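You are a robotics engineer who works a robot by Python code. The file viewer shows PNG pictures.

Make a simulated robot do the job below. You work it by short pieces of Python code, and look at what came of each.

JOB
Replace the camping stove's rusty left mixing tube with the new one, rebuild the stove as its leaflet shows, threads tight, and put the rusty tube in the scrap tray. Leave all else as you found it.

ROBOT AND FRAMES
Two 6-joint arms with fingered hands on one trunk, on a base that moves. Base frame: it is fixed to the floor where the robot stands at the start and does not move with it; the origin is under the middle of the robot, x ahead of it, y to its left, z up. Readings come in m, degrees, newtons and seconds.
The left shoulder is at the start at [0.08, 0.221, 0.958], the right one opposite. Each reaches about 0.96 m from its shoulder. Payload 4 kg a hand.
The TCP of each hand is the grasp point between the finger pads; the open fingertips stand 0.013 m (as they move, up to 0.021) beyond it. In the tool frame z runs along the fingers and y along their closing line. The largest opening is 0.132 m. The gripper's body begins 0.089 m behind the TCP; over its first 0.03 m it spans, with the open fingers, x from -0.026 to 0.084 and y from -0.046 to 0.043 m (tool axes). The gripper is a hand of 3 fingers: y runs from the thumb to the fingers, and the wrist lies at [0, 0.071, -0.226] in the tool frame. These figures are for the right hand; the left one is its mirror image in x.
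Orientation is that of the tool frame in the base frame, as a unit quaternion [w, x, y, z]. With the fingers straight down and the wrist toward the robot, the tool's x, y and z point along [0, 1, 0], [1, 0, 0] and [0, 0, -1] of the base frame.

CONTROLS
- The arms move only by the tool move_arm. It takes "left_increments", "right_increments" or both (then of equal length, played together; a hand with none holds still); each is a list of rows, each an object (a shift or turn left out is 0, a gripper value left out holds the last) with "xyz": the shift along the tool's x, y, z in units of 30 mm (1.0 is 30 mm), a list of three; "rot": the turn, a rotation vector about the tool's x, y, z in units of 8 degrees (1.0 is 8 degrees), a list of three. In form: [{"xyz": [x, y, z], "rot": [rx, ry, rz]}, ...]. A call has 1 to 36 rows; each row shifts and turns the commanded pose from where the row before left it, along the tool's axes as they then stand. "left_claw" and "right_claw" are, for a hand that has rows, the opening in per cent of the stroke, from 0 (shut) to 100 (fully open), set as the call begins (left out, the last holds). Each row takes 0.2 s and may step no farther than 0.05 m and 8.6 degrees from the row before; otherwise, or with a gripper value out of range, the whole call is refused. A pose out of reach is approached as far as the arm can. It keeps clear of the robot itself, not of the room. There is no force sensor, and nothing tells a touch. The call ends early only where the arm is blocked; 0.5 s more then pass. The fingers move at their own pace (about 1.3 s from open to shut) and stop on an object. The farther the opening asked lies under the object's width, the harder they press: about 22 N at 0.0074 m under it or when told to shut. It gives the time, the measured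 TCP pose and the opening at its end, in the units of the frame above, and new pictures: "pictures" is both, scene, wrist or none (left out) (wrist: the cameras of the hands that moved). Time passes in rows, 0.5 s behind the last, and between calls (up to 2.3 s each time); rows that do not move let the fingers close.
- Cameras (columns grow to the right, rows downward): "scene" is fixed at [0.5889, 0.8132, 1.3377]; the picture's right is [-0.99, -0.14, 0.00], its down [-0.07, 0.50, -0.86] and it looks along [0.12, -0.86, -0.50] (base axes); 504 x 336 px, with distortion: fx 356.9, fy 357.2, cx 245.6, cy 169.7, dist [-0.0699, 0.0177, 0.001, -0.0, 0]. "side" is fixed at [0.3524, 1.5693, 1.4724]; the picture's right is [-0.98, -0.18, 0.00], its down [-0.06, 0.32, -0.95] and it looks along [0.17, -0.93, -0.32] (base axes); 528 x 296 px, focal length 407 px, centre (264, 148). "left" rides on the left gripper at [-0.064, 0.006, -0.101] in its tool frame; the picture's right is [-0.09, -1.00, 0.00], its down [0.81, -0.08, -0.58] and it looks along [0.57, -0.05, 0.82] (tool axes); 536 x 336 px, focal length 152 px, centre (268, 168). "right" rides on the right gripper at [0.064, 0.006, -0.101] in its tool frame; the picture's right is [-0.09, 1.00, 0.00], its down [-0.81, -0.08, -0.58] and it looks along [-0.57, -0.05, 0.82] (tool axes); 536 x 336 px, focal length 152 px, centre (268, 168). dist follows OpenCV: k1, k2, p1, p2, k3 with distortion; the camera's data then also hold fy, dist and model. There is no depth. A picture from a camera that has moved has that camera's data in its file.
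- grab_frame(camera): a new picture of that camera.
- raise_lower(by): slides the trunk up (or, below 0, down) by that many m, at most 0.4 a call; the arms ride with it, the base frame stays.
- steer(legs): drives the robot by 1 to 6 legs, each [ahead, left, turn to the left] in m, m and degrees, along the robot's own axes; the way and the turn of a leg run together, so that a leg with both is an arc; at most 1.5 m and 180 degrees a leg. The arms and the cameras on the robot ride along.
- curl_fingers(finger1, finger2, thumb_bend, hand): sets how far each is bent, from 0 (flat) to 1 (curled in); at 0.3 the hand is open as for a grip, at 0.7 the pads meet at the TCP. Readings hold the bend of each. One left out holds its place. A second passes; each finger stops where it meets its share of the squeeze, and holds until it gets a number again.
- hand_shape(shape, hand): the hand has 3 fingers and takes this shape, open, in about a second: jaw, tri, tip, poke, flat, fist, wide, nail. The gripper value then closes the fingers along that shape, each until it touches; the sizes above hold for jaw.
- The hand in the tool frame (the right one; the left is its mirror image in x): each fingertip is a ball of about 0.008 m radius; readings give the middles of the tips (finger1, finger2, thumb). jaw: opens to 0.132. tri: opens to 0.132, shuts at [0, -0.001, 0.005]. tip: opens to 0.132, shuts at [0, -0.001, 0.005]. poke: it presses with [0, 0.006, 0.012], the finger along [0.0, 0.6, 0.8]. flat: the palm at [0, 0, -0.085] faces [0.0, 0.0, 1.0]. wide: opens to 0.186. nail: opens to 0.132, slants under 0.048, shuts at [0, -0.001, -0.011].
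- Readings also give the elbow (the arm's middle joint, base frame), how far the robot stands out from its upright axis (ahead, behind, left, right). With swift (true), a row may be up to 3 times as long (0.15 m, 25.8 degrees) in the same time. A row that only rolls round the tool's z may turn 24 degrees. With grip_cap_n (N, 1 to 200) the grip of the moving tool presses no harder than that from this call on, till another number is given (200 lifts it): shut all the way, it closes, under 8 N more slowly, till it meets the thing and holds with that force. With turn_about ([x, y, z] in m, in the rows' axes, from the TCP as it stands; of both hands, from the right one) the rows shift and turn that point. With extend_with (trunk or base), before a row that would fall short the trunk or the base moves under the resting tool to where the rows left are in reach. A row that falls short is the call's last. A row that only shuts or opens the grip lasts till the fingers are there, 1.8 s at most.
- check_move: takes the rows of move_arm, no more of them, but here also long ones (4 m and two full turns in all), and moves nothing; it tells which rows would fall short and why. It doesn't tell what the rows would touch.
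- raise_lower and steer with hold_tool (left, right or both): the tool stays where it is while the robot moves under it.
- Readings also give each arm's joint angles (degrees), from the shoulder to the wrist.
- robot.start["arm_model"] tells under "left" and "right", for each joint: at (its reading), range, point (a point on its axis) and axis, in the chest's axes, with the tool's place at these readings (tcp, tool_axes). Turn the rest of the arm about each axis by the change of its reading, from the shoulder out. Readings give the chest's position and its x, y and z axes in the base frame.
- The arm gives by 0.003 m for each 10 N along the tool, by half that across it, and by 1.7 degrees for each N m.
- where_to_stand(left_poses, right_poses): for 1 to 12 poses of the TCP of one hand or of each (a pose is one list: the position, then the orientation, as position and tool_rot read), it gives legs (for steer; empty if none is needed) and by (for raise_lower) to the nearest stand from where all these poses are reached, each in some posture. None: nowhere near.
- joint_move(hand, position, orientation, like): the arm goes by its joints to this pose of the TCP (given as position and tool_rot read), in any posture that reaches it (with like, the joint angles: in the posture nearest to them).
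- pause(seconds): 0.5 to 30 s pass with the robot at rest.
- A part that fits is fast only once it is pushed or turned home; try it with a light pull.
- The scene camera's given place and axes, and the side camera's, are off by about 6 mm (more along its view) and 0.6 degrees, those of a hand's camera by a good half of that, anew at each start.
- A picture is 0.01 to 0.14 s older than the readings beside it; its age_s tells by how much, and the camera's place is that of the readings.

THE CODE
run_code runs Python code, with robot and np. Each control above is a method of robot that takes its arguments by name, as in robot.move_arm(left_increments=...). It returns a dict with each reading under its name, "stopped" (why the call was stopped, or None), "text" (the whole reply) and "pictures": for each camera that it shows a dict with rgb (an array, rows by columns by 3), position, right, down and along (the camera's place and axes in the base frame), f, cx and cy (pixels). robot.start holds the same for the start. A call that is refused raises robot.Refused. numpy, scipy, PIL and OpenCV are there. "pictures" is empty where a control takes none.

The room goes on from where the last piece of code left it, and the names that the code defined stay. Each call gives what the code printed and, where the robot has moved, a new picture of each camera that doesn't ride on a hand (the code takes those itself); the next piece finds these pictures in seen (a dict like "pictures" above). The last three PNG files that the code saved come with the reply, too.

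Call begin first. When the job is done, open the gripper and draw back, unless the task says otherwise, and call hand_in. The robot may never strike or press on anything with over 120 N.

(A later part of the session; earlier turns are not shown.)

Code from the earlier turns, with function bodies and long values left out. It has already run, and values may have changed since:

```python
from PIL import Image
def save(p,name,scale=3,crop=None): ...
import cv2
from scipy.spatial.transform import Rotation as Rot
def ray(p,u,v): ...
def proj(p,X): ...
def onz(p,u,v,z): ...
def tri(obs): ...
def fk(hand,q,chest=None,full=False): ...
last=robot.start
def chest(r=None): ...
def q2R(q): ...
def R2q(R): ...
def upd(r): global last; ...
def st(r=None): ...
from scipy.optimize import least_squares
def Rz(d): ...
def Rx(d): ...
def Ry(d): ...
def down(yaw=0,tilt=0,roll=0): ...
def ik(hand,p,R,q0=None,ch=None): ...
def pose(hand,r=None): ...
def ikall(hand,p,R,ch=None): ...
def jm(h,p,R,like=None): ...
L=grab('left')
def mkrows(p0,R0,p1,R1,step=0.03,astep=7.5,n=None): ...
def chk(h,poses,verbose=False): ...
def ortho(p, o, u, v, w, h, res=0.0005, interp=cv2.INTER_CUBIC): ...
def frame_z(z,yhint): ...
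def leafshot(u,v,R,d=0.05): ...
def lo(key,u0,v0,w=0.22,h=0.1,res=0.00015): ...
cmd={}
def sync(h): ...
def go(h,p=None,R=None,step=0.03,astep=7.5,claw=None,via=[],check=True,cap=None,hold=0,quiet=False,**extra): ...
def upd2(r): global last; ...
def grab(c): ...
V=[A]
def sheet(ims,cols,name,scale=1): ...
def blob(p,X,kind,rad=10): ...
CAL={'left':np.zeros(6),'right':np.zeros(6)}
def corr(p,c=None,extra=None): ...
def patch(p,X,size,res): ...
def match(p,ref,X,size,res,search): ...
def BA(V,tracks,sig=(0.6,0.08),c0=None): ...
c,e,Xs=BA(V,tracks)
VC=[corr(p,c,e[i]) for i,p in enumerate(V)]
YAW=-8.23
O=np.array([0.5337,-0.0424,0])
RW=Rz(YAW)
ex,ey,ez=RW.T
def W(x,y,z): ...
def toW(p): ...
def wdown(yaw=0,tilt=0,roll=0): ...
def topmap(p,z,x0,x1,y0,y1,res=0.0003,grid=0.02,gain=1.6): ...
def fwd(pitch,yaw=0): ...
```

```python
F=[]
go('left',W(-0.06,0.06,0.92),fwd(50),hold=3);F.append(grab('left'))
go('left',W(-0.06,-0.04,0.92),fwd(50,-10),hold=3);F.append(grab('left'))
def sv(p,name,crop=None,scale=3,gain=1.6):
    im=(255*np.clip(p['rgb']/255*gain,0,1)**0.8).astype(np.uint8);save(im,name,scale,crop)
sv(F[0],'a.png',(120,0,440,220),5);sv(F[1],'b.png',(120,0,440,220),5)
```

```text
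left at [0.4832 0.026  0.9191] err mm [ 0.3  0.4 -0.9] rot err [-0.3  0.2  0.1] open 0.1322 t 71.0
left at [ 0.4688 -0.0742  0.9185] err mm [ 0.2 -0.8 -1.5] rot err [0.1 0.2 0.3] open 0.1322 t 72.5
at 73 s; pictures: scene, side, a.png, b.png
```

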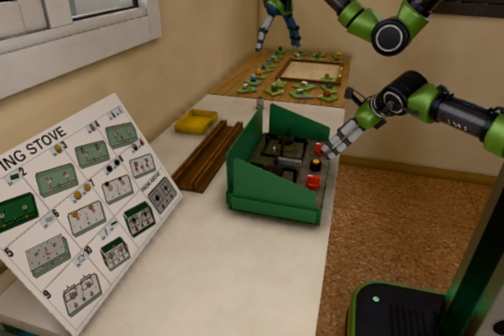

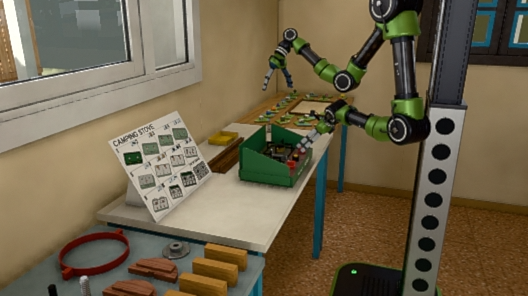

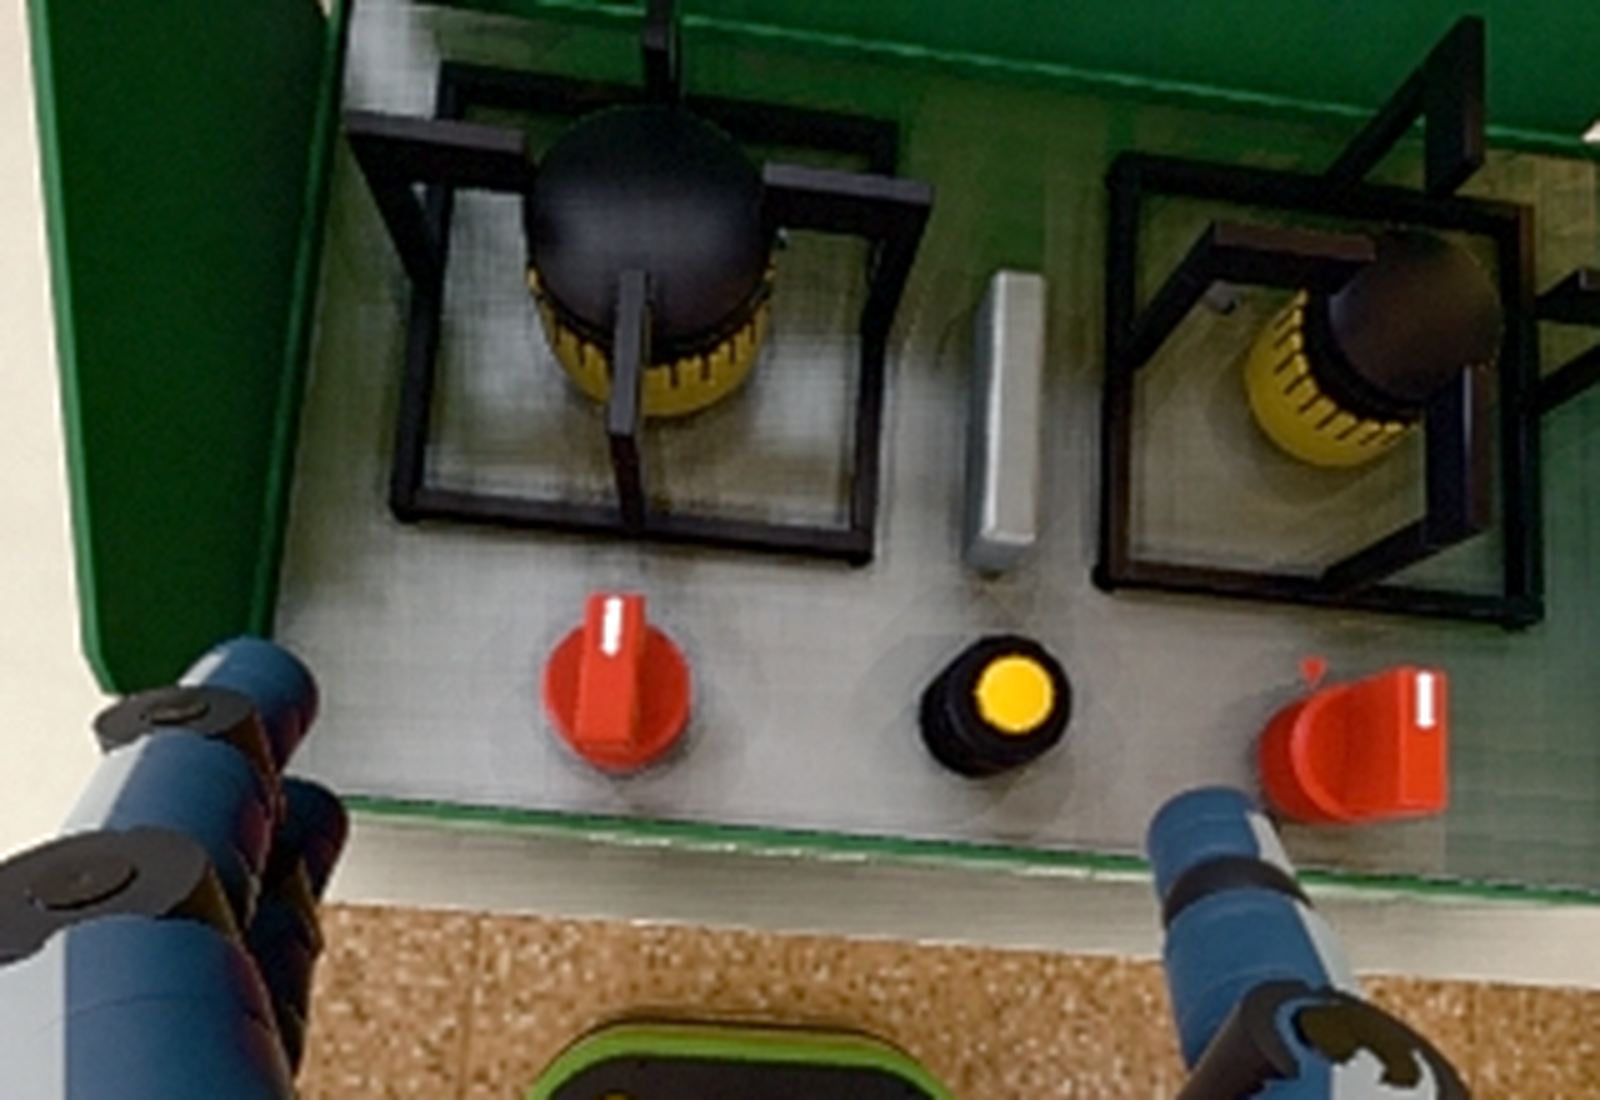

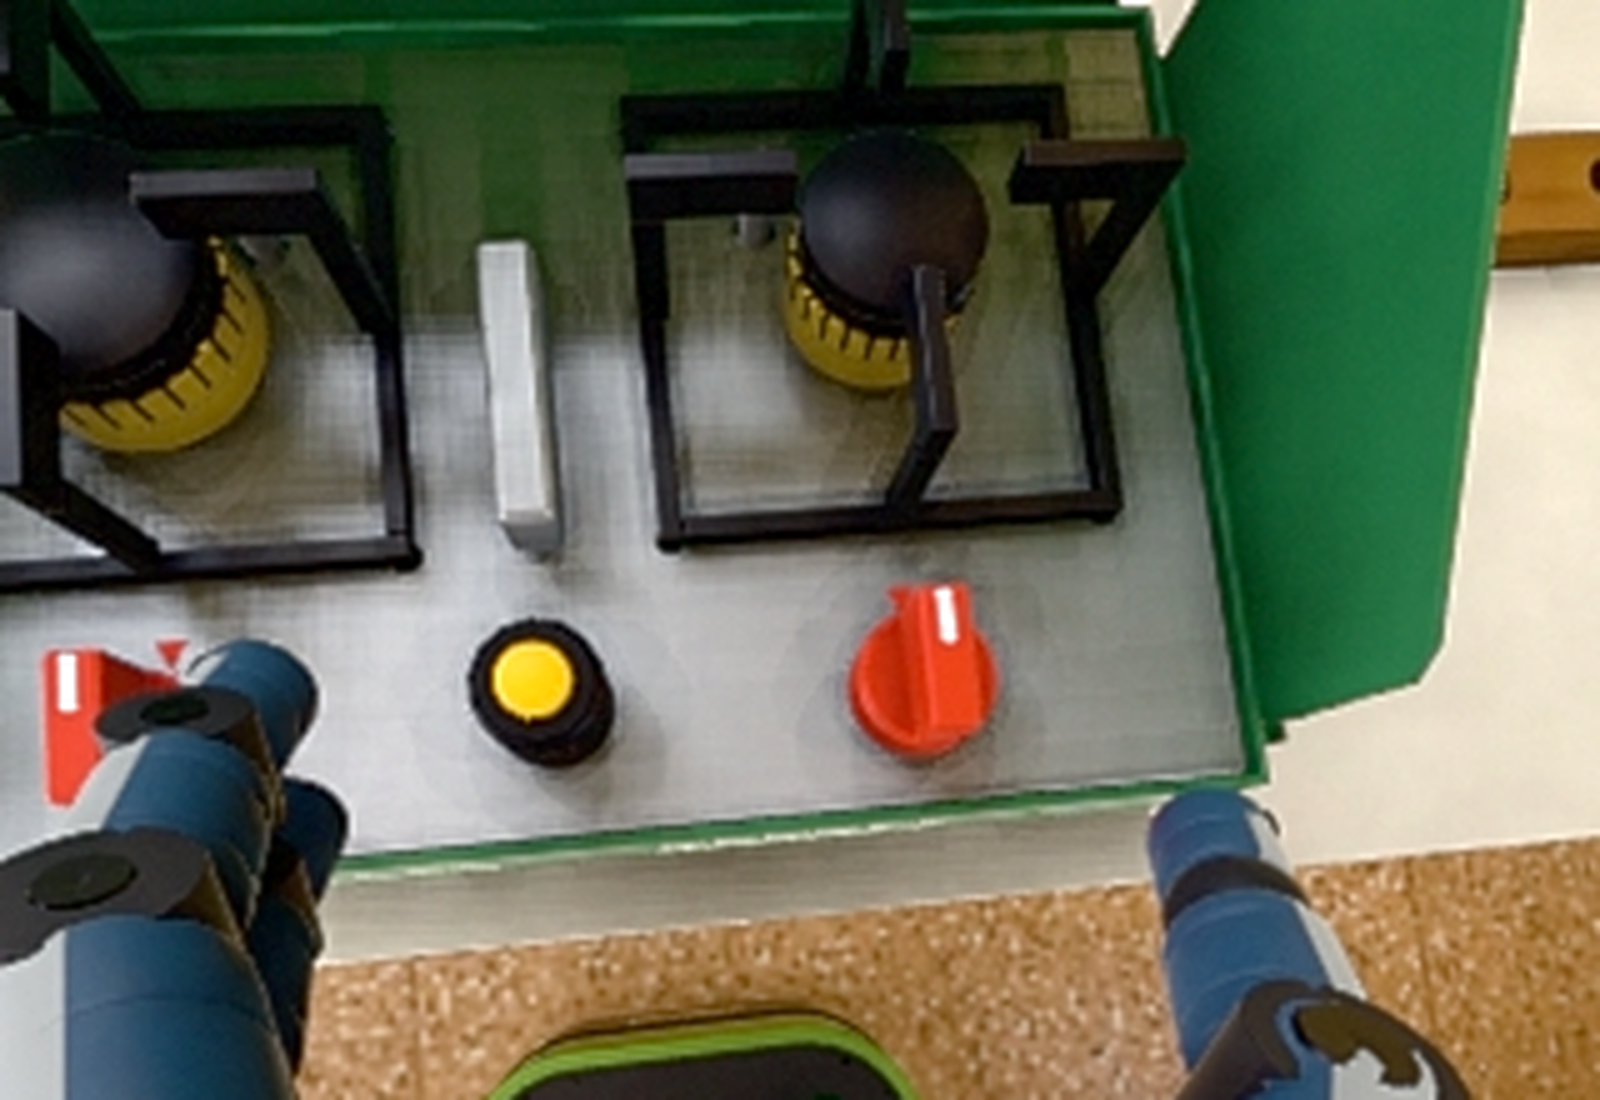

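```python
def vmap(p,o,u,a0,a1,z0,z1,res=0.0002,grid=0.01,gain=1.8):
    # vertical plane through W-point o along W-direction u (to the right)
    p=corr(p);u=RW@np.array([u[0],u[1],0.]);o=W(o[0],o[1],z1)+a0*u
    im=ortho(p,o,u,-ez,a1-a0,z1-z0,res)
    im=np.ascontiguousarray((255*np.clip(im/255*gain,0,1)**0.7).astype(np.uint8))
    for z in np.arange(np.ceil(z0/grid)*grid,z1,grid):
        v=int(round((z1-z)/res));cv2.putText(im,'%d'%round(z*1000),(2,v+4),0,0.4,(0,255,255),1)
        for a in np.arange(np.ceil(a0/grid)*grid,a1,grid):
            cv2.drawMarker(im,(int(round((a-a0)/res)),v),(0,255,255),cv2.MARKER_CROSS,5,1)
    for a in np.arange(np.ceil(a0/grid)*grid,a1,grid):
        cv2.putText(im,'%d'%round(a*1000),(int(round((a-a0)/res))-10,12),0,0.4,(0,255,255),1)
    return im
def T(obs):
    X,r=tri([(corr(p),u,v) for p,u,v in obs]);return (toW(X)*1000).round(1),r
def T2(a,b): return T([(F[0],120+a[0]/5,a[1]/5),(F[1],120+b[0]/5,b[1]/5)])
for nm,a,b in [('arm outer front top',(931,206),(317,191)),('arm outer back top',(933,187),(313,170)),('arm inner back top',(766,165),(131,176)),('handle BL',(998,272),(479,243)),('handle FR',(1033,543),(555,510)),
 ('yellow',(1016,692),(532,680)),('whiteL',(611,626),(67,682)),('whiteR',(1424,699),(946,615)),('markR',(1313,667),(898,598)),('Rgrate FL top',(1105,570),(665,530)),('R arm left outer back',(1213,224),(626,155)),('R arm left inner back',(1372,235),(795,150)),('R front arm front',(1470,528),(946,428)),('capR',(1412,318),(895,222))]:
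    print(nm,T2(a,b))
a=vmap(F[0],(0.074,0),(0,-1),-0.16,0.16,0.84,0.91);b=vmap(F[1],(0.074,0),(0,-1),-0.16,0.16,0.84,0.91)
c_=vmap(F[0],(0,-0.087),(-1,0),-0.16,0.16,0.84,0.91);d_=vmap(F[1],(0,0.087),(-1,0),-0.16,0.16,0.84,0.91)
Image.fromarray(np.vstack([a,b,c_,d_])).save('a.png')
```

```text
arm outer front top (array([ 76.1,  30.6, 889.4]), [0.0002, 0.0002])
arm outer back top (array([ 79.4,  30.6, 890.5]), [0.0002, 0.0002])
arm inner back top (array([ 80.6,  65.9, 889.5]), [0.0002, 0.0002])
handle BL (array([ 88.8,   5.4, 862.1]), [0.0001, 0.0001])
handle FR (array([ 21.2,  -7.1, 860.7]), [0.0008, 0.0008])
yellow (array([-20.6,  -0.3, 869.9]), [0.0003, 0.0003])
whiteL (array([-15.8,  91.1, 876.1]), [0.0001, 0.0001])
whiteR (array([-16.1, -90.8, 877.6]), [0.0001, 0.0001])
markR (array([  0.6, -90.3, 847.2]), [0.0005, 0.0005])
Rgrate FL top (array([ 22. , -32.3, 847.7]), [0.0001, 0.0001])
R arm left outer back (array([ 80.7, -31.4, 889.5]), [0.0002, 0.0002])
R arm left inner back (array([ 80.9, -66.4, 890.3]), [0.0006, 0.0006])
R front arm front (array([ 19.5, -91.9, 887.3]), [0.0002, 0.0002])
capR (array([ 78. , -91.3, 874.7]), [0.0002, 0.0002])
at 73 s; pictures: a.png
```

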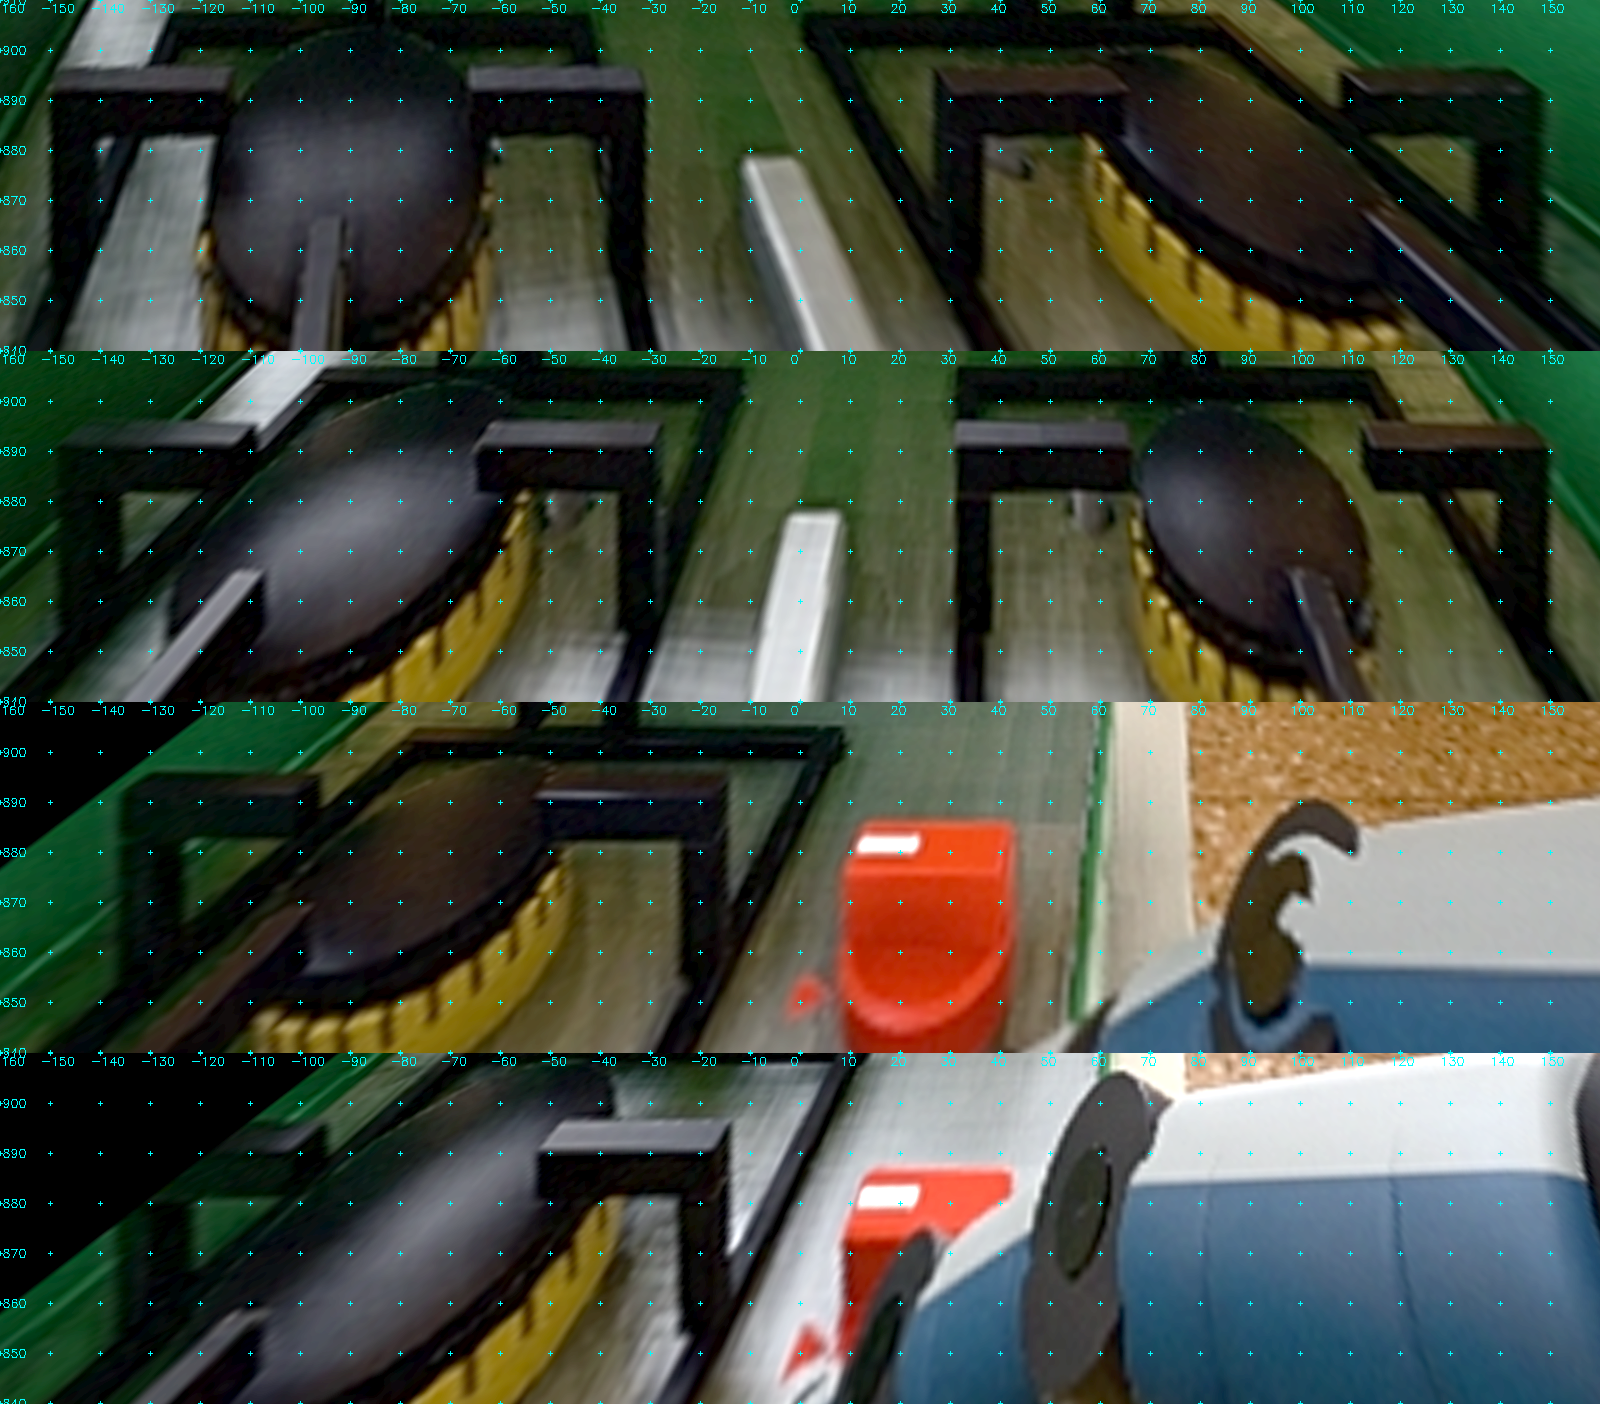

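```python
go('left',W(-0.06,0.0,1.02),fwd(50))
go('left',W(0.08,0.33,1.05),wdown(135),hold=3);LP=grab('left')
views=[(W(0.2,-0.42,1.02),wdown(-130)),(W(0.08,-0.40,0.98),wdown(-100)),(W(0.06,-0.30,1.02),wdown(-160)),(W(0.06,-0.14,1.02),wdown(-160)),(W(0.05,-0.04,1.02),wdown(-145)),(W(0.04,0.04,1.02),wdown(-130)),(W(0.04,0.03,1.02),wdown(-100)),(W(0.02,0.0,1.02),wdown(-78)),(W(0.02,-0.09,1.02),wdown(-90)),
 (W(0.03,-0.08,1.03),wdown(-135,0,25)),(W(0.03,0.0,1.04),wdown(-135,20,20)),(W(0.03,-0.08,1.03),wdown(-135,0,-20)),(W(0.03,-0.08,1.04),wdown(-128,25,0))]
VR=[]
for p,R in views:
    try: go('right',p,R,hold=3);VR.append(grab('right'))
    except RuntimeError as ex_: print('skip',toW(p))
sheet(VR,3,'a.png')
sv(VR[0],'b.png');sv(LP,'c.png')
```

```text
left at [ 0.4752 -0.0337  1.0195] err mm [ 0.9  0.1 -0.5] rot err [-0.1  0.3 -0.1] open 0.1322 t 73.9
left at [0.6583 0.2741 1.0507] err mm [-1.8  1.4  0.7] rot err [-0.   0.1 -0.3] open 0.1322 t 77.1
right at [ 0.6722 -0.488   1.0198] err mm [ 0.7 -1.3 -0.2] rot err [-0.   0.3 -0.2] open 0.1318 t 78.9
  ik fail row 4 [  30.   18.    0.   90.   42. -115.   88.] 0.024
skip [ 0.08 -0.4   0.98]
right at [ 0.5523 -0.3482  1.0204] err mm [ 2.2 -0.3  0.4] rot err [-0.2 -0.3 -0.2] open 0.1318 t 80.9
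right at [ 0.5726 -0.1885  1.0195] err mm [-0.4  1.  -0.5] rot err [ 0.1  0.1 -0.2] open 0.1318 t 82.8
right at [ 0.5775 -0.0889  1.021 ] err mm [0.  0.2 1. ] rot err [ 0.2  0.3 -0.1] open 0.1318 t 84.5
right at [ 0.5798 -0.0088  1.0234] err mm [ 0.8 -0.3  3.4] rot err [ 0.1  0.2 -0.2] open 0.1318 t 85.7
right at [ 0.577  -0.0186  1.0229] err mm [-0.6 -0.2  2.9] rot err [-0.1  0.  -0.1] open 0.1318 t 87.2
right at [ 0.5524 -0.0441  1.0216] err mm [-1.1  1.2  1.6] rot err [ 0.1 -0.1 -0.1] open 0.1318 t 88.7
right at [ 0.5402 -0.134   1.0207] err mm [-0.4  0.3  0.7] rot err [ 0.3 -0.   0.1] open 0.1318 t 89.9
right at [ 0.5524 -0.1257  1.0311] err mm [0.5 0.2 1.1] rot err [0.1 0.  0.2] open 0.1318 t 92.2
right at [ 0.5632 -0.0442  1.0405] err mm [-0.2  2.5  0.5] rot err [-0.1  0.1  0.2] open 0.1318 t 93.7
right at [ 0.551  -0.1244  1.0311] err mm [-0.9  1.5  1.1] rot err [-0.   0.3 -0.2] open 0.1318 t 95.6
right at [ 0.5531 -0.125   1.0406] err mm [1.2 0.9 0.6] rot err [ 0.   0.  -0.2] open 0.1318 t 97.2
at 97 s; pictures: scene, side, a.png, b.png, c.png
```

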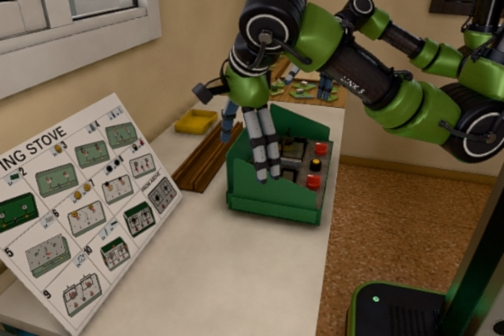

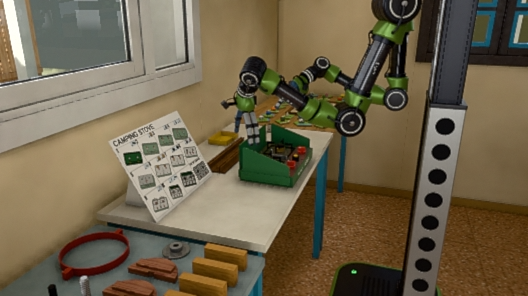

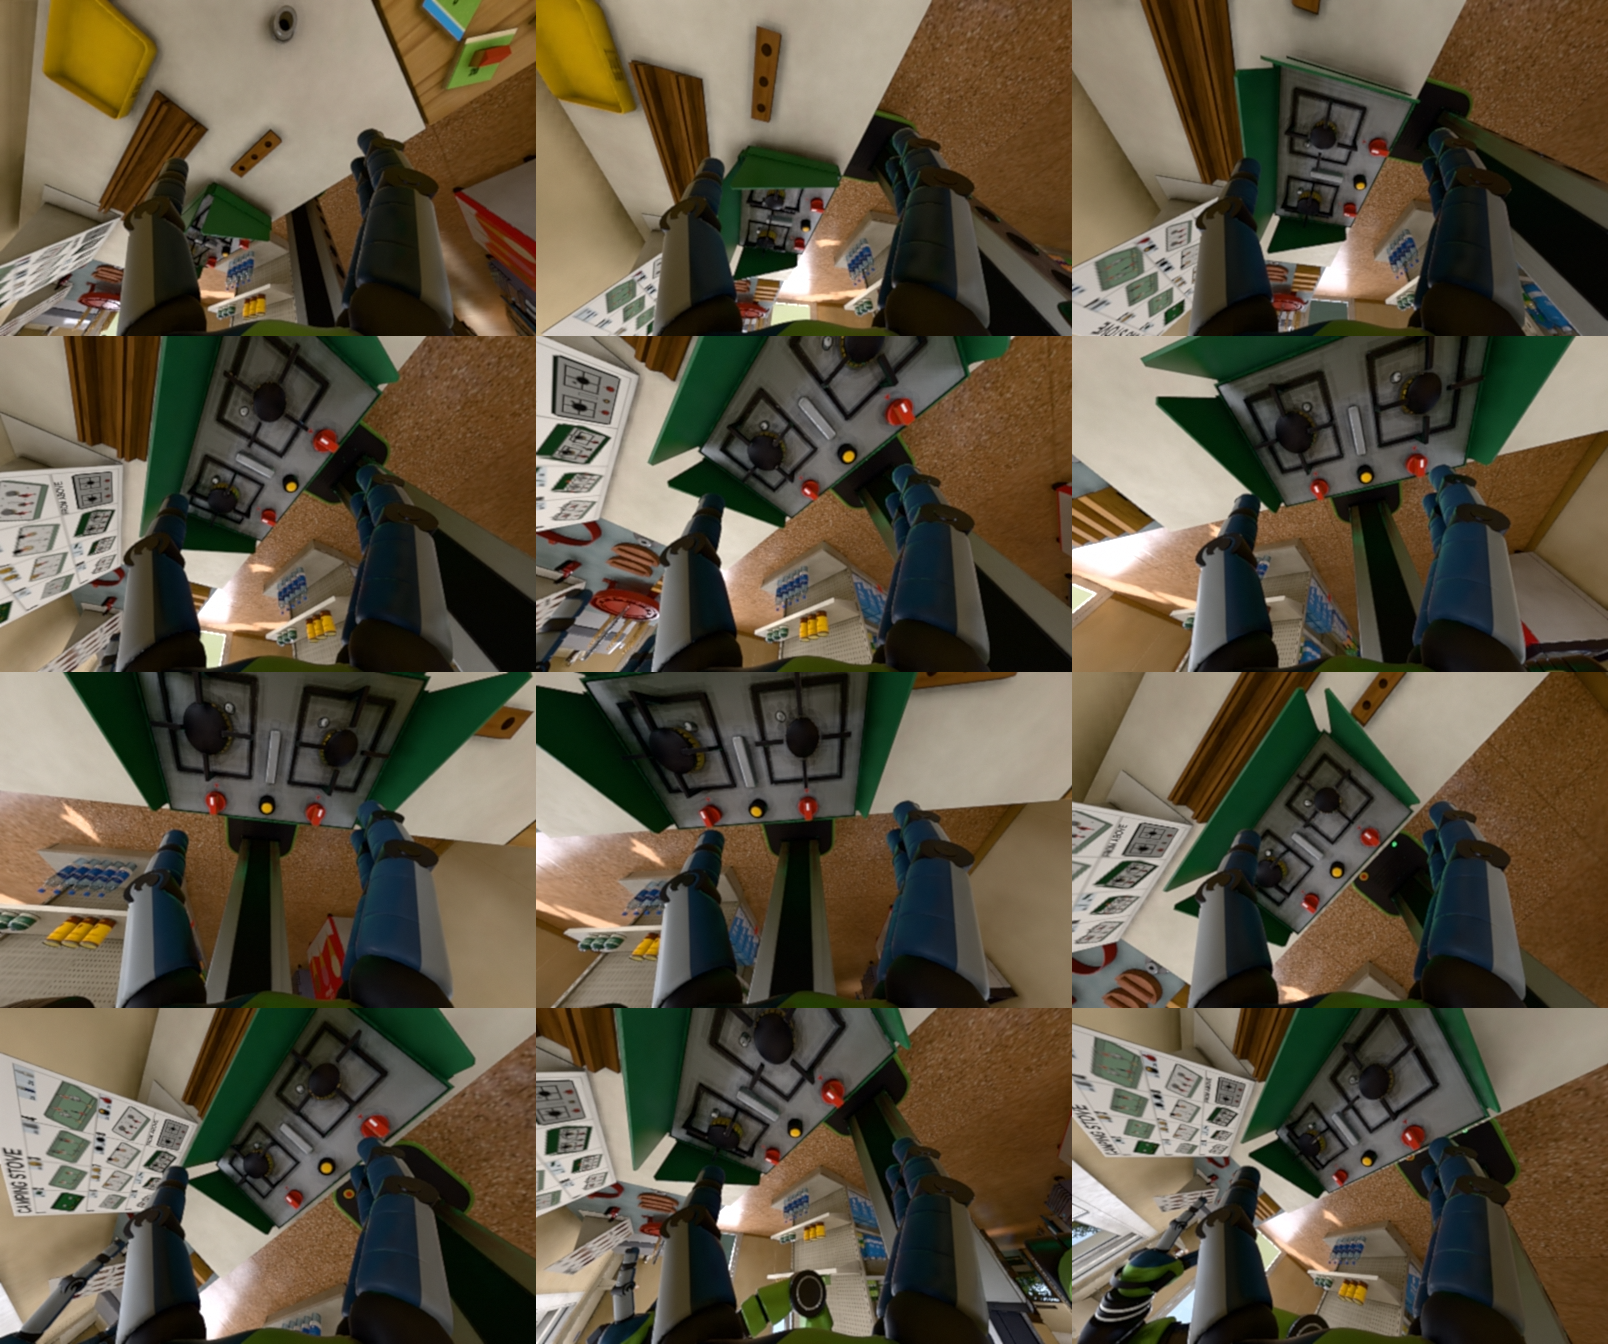

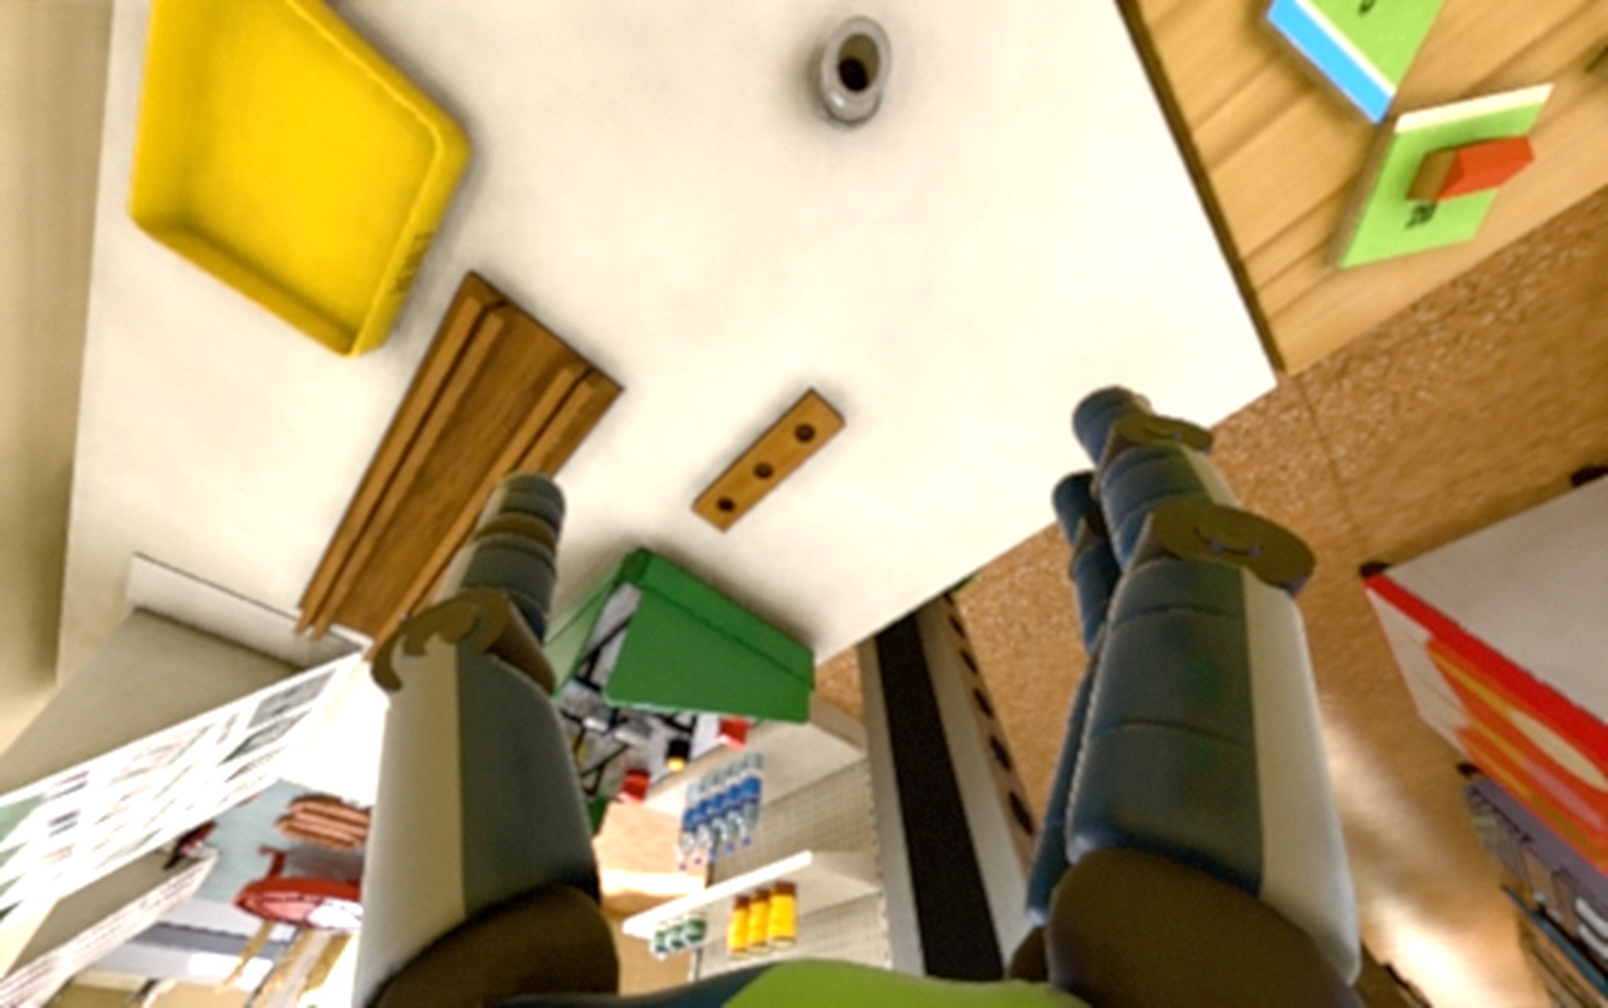

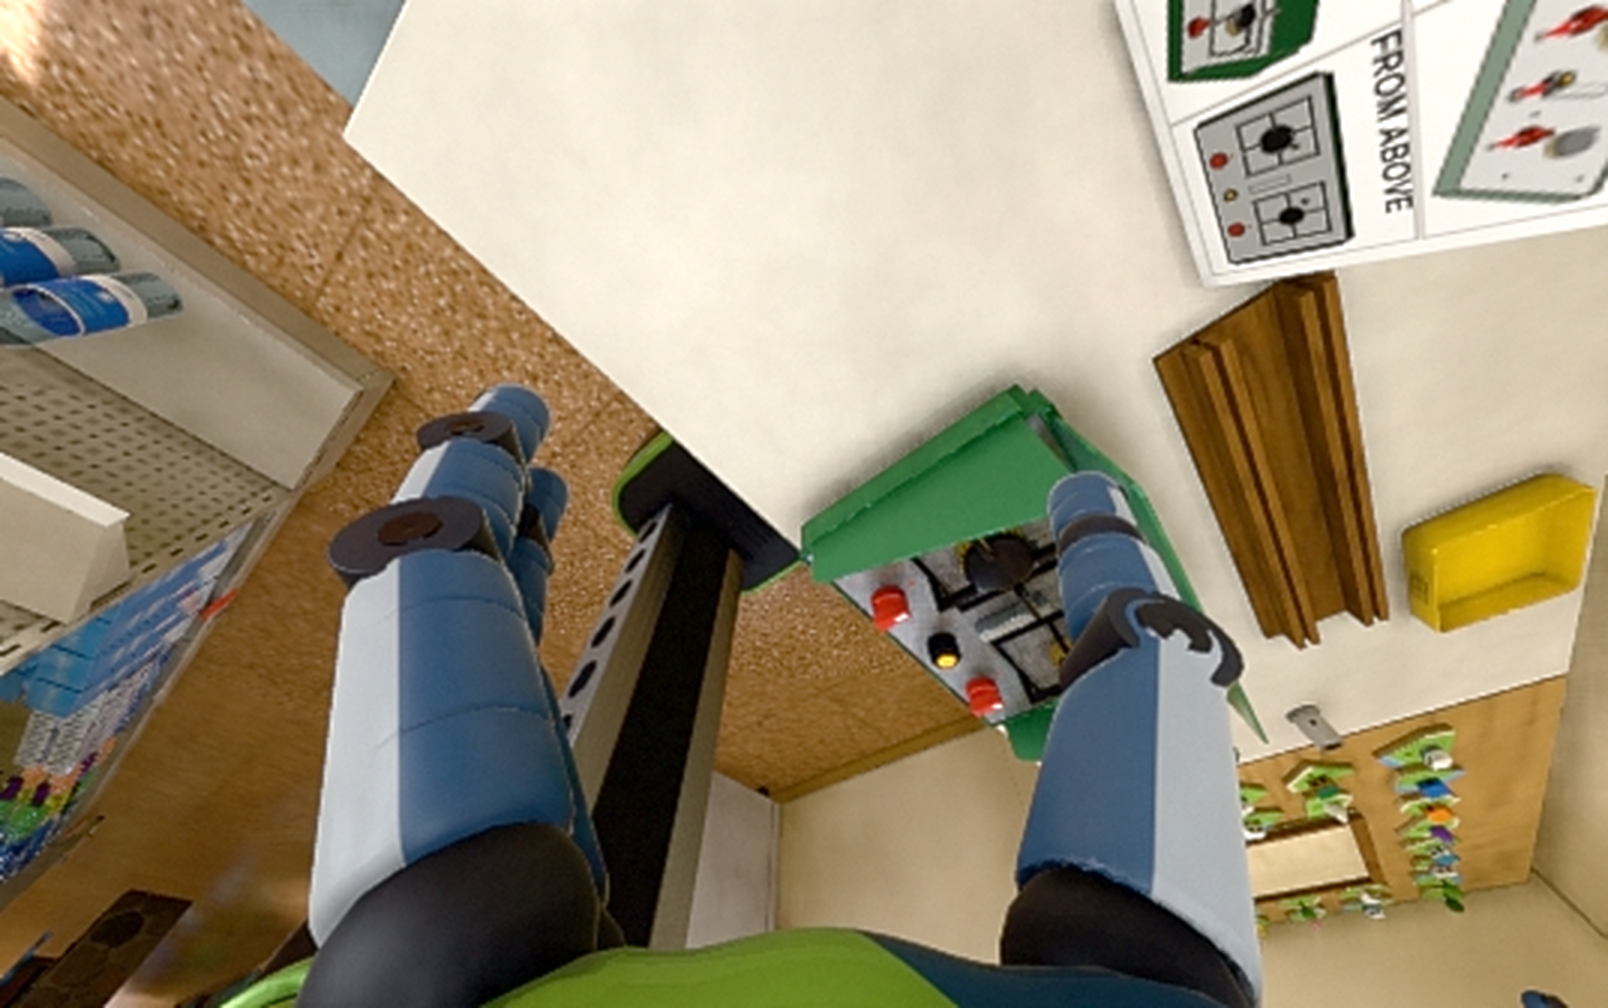

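```python
VV=V+F+[LP]+VR
CAL['right']=np.zeros(6)
tr2=[]
for (nm,kind,rad),X in zip([('yel','yellow',14),('markL','red',5),('markR','red',5),('whL','white',7),('whR','white',7)],Xs[:5]):
    obs=[(i,blob(corr(p),X,kind,rad)) for i,p in enumerate(VV)];obs=[(i,uv) for i,uv in obs if uv is not None]
    res=[np.linalg.norm(np.cross(X-ray(corr(VV[i]),*uv)[0],ray(corr(VV[i]),*uv)[1])) for i,uv in obs];print(nm,np.round(np.array(res)*1000,1))
    tr2.append([nm,X.copy(),[o for o,r_ in zip(obs,res) if r_<(0.002 if VV[o[0]]['cam']=='left' else 0.007)],False])
VVc=[corr(p) for p in VV]
for x in np.arange(-0.2,0.5,0.2):
  for y in np.arange(-0.9,1.0,0.2):
    X=[x,y,0];best=[]
    for ri in (0,6,8,17,20,23):
        obs=[]
        for i,p in enumerate(VVc):
            m=match(p,VVc[ri],X,0.16,0.003,0.036)
            if m and m[1]>0.55 and np.linalg.norm(m[2])<0.03:
                u,v=m[0].astype(int);c=p['rgb'][max(v-4,0):v+5,max(u-4,0):u+5].reshape(-1,3).mean(0)
                if c[0]>1.3*c[1] and c[0]>40: obs.append((i,m[0]))
        if len(obs)>len(best): best=obs
    if len(best)>=4: tr2.append(['floor',np.array(X,float),best,True])
print([len(t[2]) for t in tr2])
def BA2(V,tracks,sig=(0.7,0.08)):
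    nv=len(V);nt=len(tracks)
    oi=np.array([i for t in tracks for i,uv in t[2]]);ot=np.array([k for k,t in enumerate(tracks) for o in t[2]]);ouv=np.array([uv for t in tracks for i,uv in t[2]])
    M0=np.array([np.stack([p['right'],p['down'],p['along']],1) for p in V]);P0=np.array([p['position'] for p in V]);isr=np.array([p['cam']=='right' for p in V]).astype(int)
    fl=np.array([t[3] for t in tracks]);z0=np.array([t[1][2] for t in tracks])
    def f(x):
        c=x[:12].reshape(2,6);e=x[12:12+6*nv].reshape(nv,6);Xs=x[12+6*nv:].reshape(nt,3)/1000
        d=c[isr]+e;Pp=P0+np.einsum('nij,nj->ni',M0,d[:,:3]/1000);M=M0@Rot.from_rotvec(np.radians(d[:,3:])).as_matrix()
        Y=np.einsum('nji,nj->ni',M[oi],Xs[ot]-Pp[oi]);uv=152.2*Y[:,:2]/Y[:,2:]+[268,168]
        return np.concatenate([(c[:,:3]/3).ravel(),(c[:,3:]/0.3).ravel(),(e[:,:3]/sig[0]).ravel(),(e[:,3:]/sig[1]).ravel(),((uv-ouv)/0.25).ravel(),(Xs[fl,2]-z0[fl])/0.001])
    x0=np.r_[CAL['left'],CAL['right'],np.zeros(6*nv),np.concatenate([t[1] for t in tracks])*1000]
    s=least_squares(f,x0,loss='soft_l1',max_nfev=40)
    sd=np.sqrt(np.diag(np.linalg.inv(s.jac.T@s.jac)))
    print('cal',s.x[:12].reshape(2,6),'\nsd',sd[:12].reshape(2,6),'rms',np.sqrt((s.fun**2).mean()))
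    return s.x[:12].reshape(2,6),s.x[12:12+6*nv].reshape(nv,6),s.x[12+6*nv:].reshape(nt,3)/1000
c2,e2,Xs2=BA2(VV,tr2);print(e2[:,:3].round(1).T);print(np.array([toW(x) for x in Xs2[:5]])*1000)
```

```text
yel [0.5 0.5 0.2 0.8 0.7 0.5 0.8 1.  0.8 0.7 0.3 0.7 0.6 1.2 1.5 9.  3.5 4.1 3.7 4.  4.2 3.5 3.1 4.  3.6 2.9 4.5]
markL [ 0.4  0.5  0.2  0.7  0.7  0.5  0.8  0.8  0.8  0.7  0.2  0.9  2.4  1.9 15.6 18.6 17.1 15.1  6.   2.4  3.3  2.6  2.6  6.7  2.8  7.1  7.2]
markR [15.3  0.6  0.2  1.   0.6  0.4 13.9 13.3  0.9  1.1  0.1 13.6  2.7  4.8 17.7 14.   2.7  1.8  2.2  4.5  4.7  4.1  3.2  4.   4.   2.9  4.8]
whL [ 0.8  0.6  0.1  0.7  0.8  0.5  0.5  0.7  0.8  2.3  0.3  0.8  0.9  1.   1.4 16.3 16.6 11.2  7.8  2.8  3.9  3.2  3.4  5.2  3.4  7.8  5.6]
whR [ 7.6  0.5  0.3  1.1  0.6  0.1  1.1  1.3  0.8  0.5  0.4  0.4  0.6  0.9  4.5 14.7 11.1  2.7  3.1  5.1  5.   4.4  4.1  2.9  4.4  3.2  4.9]
[26, 20, 19, 21, 23, 8, 14, 18, 10, 17, 15, 15, 5, 18, 16, 14]
cal [[-1.779  -1.191   1.9423  0.1708 -0.1519 -0.0236]
 [-0.1553 -3.2428  4.3731  0.0814 -0.0561 -0.2659]] 
sd [[0.4973 0.5034 0.7444 0.0501 0.0555 0.0652]
 [0.5274 0.6346 0.7641 0.0513 0.0597 0.069 ]] rms 1.12360850178868
[[-0.7 -0.   0.8 -0.4  1.3 -0.6 -0.2  0.3 -0.6  0.  -0.4  0.5  0.6 -0.2  0.1  0.  -0.2  0.7  0.2 -0.7 -0.   0.5 -0.1  0.2  0.1 -0.3 -0.4]
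 [-0.1  0.8  0.6  0.5 -0.3  0.3 -0.4 -0.2  0.1 -0.  -0.1 -0.2 -0.2 -0.3 -0.3 -0.   0.5 -0.2 -0.5  1.2  0.  -0.4 -0.4 -0.   1.5 -0.4 -0. ]
 [-0.1  0.  -0.2  0.3 -0.3 -0.1  0.2 -0.1 -0.1 -0.4  0.2  0.4  0.4 -0.3  0.2  0.  -0.3 -0.1  0.1 -0.   0.1 -0.2  0.3  0.1  0.3 -0.4  0.4]]
[[-21.4862  -0.388  871.8655]
 [ -0.3316  89.4811 848.572 ]
 [ -0.1326 -90.6862 848.3014]
 [-16.9528  89.5312 879.7303]
 [-16.8121 -90.5404 879.7405]]
at 97 s; pictures: none, as the robot has not moved
```

```python
CAL['left'],CAL['right']=c2
VVc=[corr(p,None,e2[i]) for i,p in enumerate(VV)]
for t,X in zip(tr2,Xs2):
    t[2]=[(i,uv) for i,uv in t[2] if np.linalg.norm(proj(VVc[i],X)[0]-uv)<0.6]
    if not t[3]: t[1]=X
print([len(t[2]) for t in tr2])
c2,e2,Xs2=BA2(VV,tr2);print(np.array([toW(x) for x in Xs2[:5]])*1000)
CAL['left'],CAL['right']=c2
VVc=[corr(p,None,e2[i]) for i,p in enumerate(VV)]
print('table FL corner',T([(LP,343/3,134/3),(L and dict(L,cam='left'),314/2.5,62/2.5)]))
print('rack corner',T([(LP,1153/3,358/3),(V[0],1027/3,130/3)]))
print('tube top',T([(VR[0],857/3,58/3),(V[8],1449/3,876/3),(LP,1329/3,741/3)]))
print('block',T([(VR[0],804/3,432/3),(VR[1],766-536,50)]))
print('block',T([(VR[0],725/3,504/3),(VR[1],761-536,106)]))
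print('rack R',T([(VR[0],624/3,388/3),(VR[1],705-536,78)]))
Image.fromarray(np.hstack([topmap(LP,0.81,-0.12,0.56,0.0,0.66,0.0009,0.05,1.1),topmap(VR[0],0.81,-0.12,0.56,-0.7,0.0,0.0009,0.05,1.1)])).save('a.png')
```

```text
[26, 17, 19, 21, 23, 8, 14, 18, 7, 17, 15, 15, 5, 18, 16, 14]
cal [[-1.6187 -1.1707  1.7876  0.1555 -0.1712 -0.0059]
 [-0.0089 -3.2079  4.2425  0.0759 -0.0682 -0.2417]] 
sd [[0.4954 0.5028 0.7452 0.0499 0.055  0.0649]
 [0.5274 0.6332 0.7665 0.0511 0.0595 0.0686]] rms 0.4031618565280419
[[-21.5197  -0.459  871.9629]
 [ -0.1888  89.3604 848.6223]
 [ -0.1871 -90.7765 848.4447]
 [-16.9354  89.5006 879.8335]
 [-16.886  -90.6315 879.8472]]
table FL corner (array([-85.2, 585. , 786.8]), [0.0009, 0.0009])
rack corner (array([251.5, 126.5, 798.6]), [0.0002, 0.0002])
tube top (array([ 259.3, -515.6,  840.1]), [0.0016, 0.0025, 0.0027])
block (array([ 140.8, -361.2,  811.6]), [0.0001, 0.0001])
block (array([ 140.9, -273.3,  813.5]), [0.0019, 0.0019])
rack R (array([ 251.4, -289. ,  791.4]), [0.0031, 0.0031])
at 97 s; pictures: a.png
```

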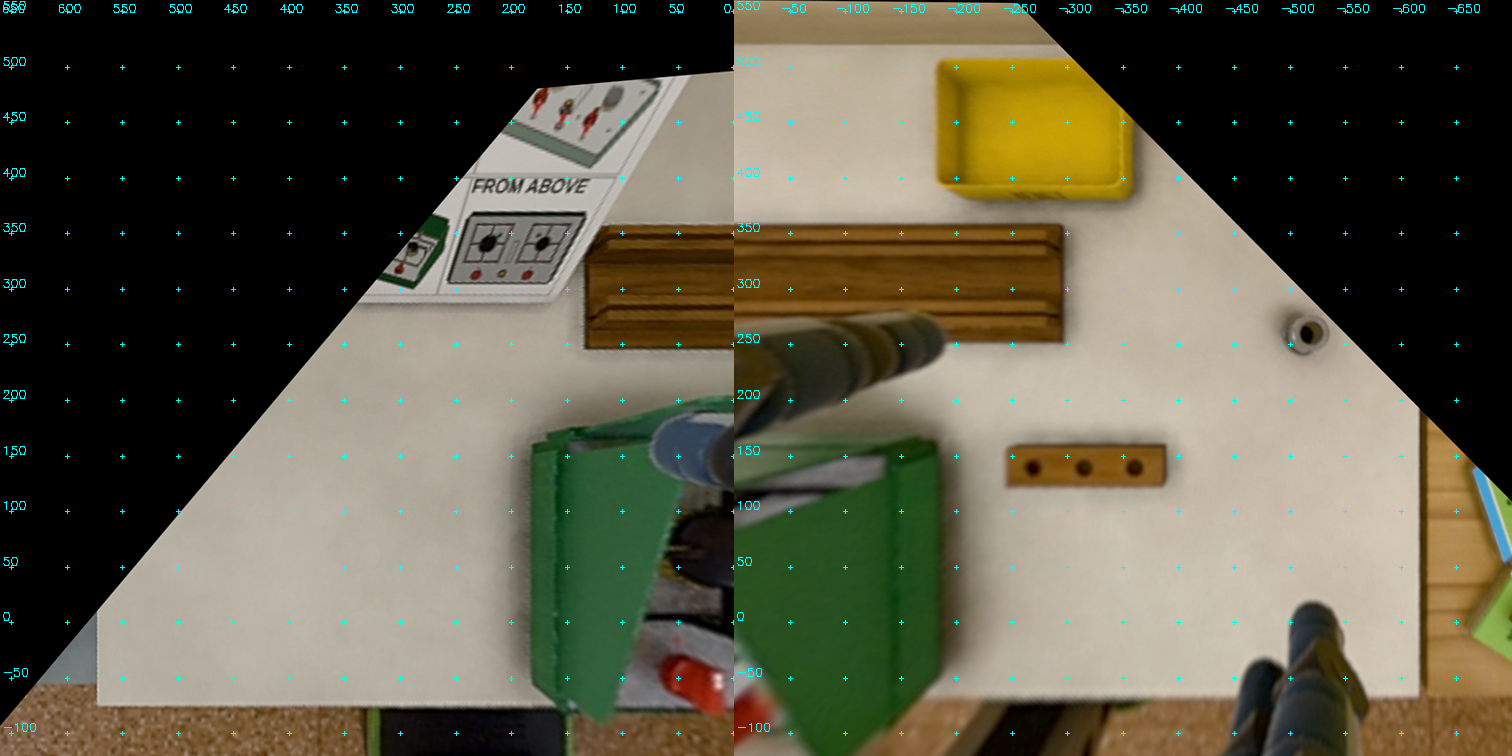

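```python
go('right',W(0.05,-0.36,1.06),wdown(-140))
go('left',W(0.08,0.36,1.0),wdown(150))
def claw(h,c,n=3,cap=None,pr=True):
    kw={h+'_increments':[{'xyz':[0,0,0]}]*n,h+'_claw':float(c)}
    if cap is not None: kw['grip_cap_n']=cap
    r=upd(robot.move_arm(**kw))
    if pr: print(h,'claw',c,'open',r[h+'_opening'],'tips',(np.array(r[h+'_fingertips'])*1000).round(1).tolist(),'bend',r[h+'_bend'],'t',r['time_s'])
    return r
ims=[];TIPS=[]
for c_ in (80,60,50,40,30,20,10,0):
    r=claw('left',c_);TIPS.append((c_,np.array(r['left_fingertips']),grab('left')))
    if c_ in(60,40,20,0): ims.append(grab('scene')['rgb'][60:260,180:340])
sheet(ims,4,'a.png',2.5)
sheet([t[2] for t in TIPS],3,'b.png')
```

```text
right at [ 0.5322 -0.4044  1.0593] err mm [ 0.5  1.4 -0.7] rot err [0.2 0.1 0.1] open 0.1318 t 99.8
left at [0.6645 0.3028 1.0004] err mm [0.1 0.4 0.4] rot err [-0.1 -0.2 -0.1] open 0.1322 t 101.4
left claw 80 open 0.1049 tips [[-11.8, 59.7, 5.0], [12.6, 59.3, 5.0], [-0.3, -60.4, 3.9]] bend [0.39, 0.39, 0.38] t 102.8
left claw 60 open 0.0792 tips [[-12.3, 47.8, 4.8], [12.2, 46.7, 5.0], [0.4, -47.7, 4.5]] bend [0.46, 0.46, 0.45] t 104.6
left claw 50 open 0.0652 tips [[-12.2, 41.0, 5.0], [11.6, 40.5, 5.1], [-0.5, -41.4, 4.3]] bend [0.5, 0.5, 0.5] t 106.0
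left claw 40 open 0.0521 tips [[-12.0, 34.0, 5.3], [11.9, 33.2, 5.6], [-0.1, -34.5, 4.7]] bend [0.55, 0.54, 0.54] t 107.4
left claw 30 open 0.0407 tips [[-11.8, 27.5, 4.6], [12.2, 28.2, 5.9], [-0.1, -27.9, 4.0]] bend [0.58, 0.58, 0.58] t 108.8
left claw 20 open 0.0278 tips [[-11.9, 20.8, 4.8], [12.1, 21.8, 5.3], [-0.4, -22.3, 3.5]] bend [0.62, 0.62, 0.61] t 110.3
left claw 10 open 0.0145 tips [[-12.5, 13.7, 5.8], [12.4, 13.9, 5.0], [0.2, -16.8, 3.5]] bend [0.66, 0.66, 0.66] t 111.9
left claw 0 open 0.0 tips [[-12.2, 4.2, 3.6], [10.9, 3.9, 3.9], [-0.2, -0.6, 2.3]] bend [0.72, 0.72, 0.7] t 113.2
at 113 s; pictures: scene, side, a.png, b.png
```

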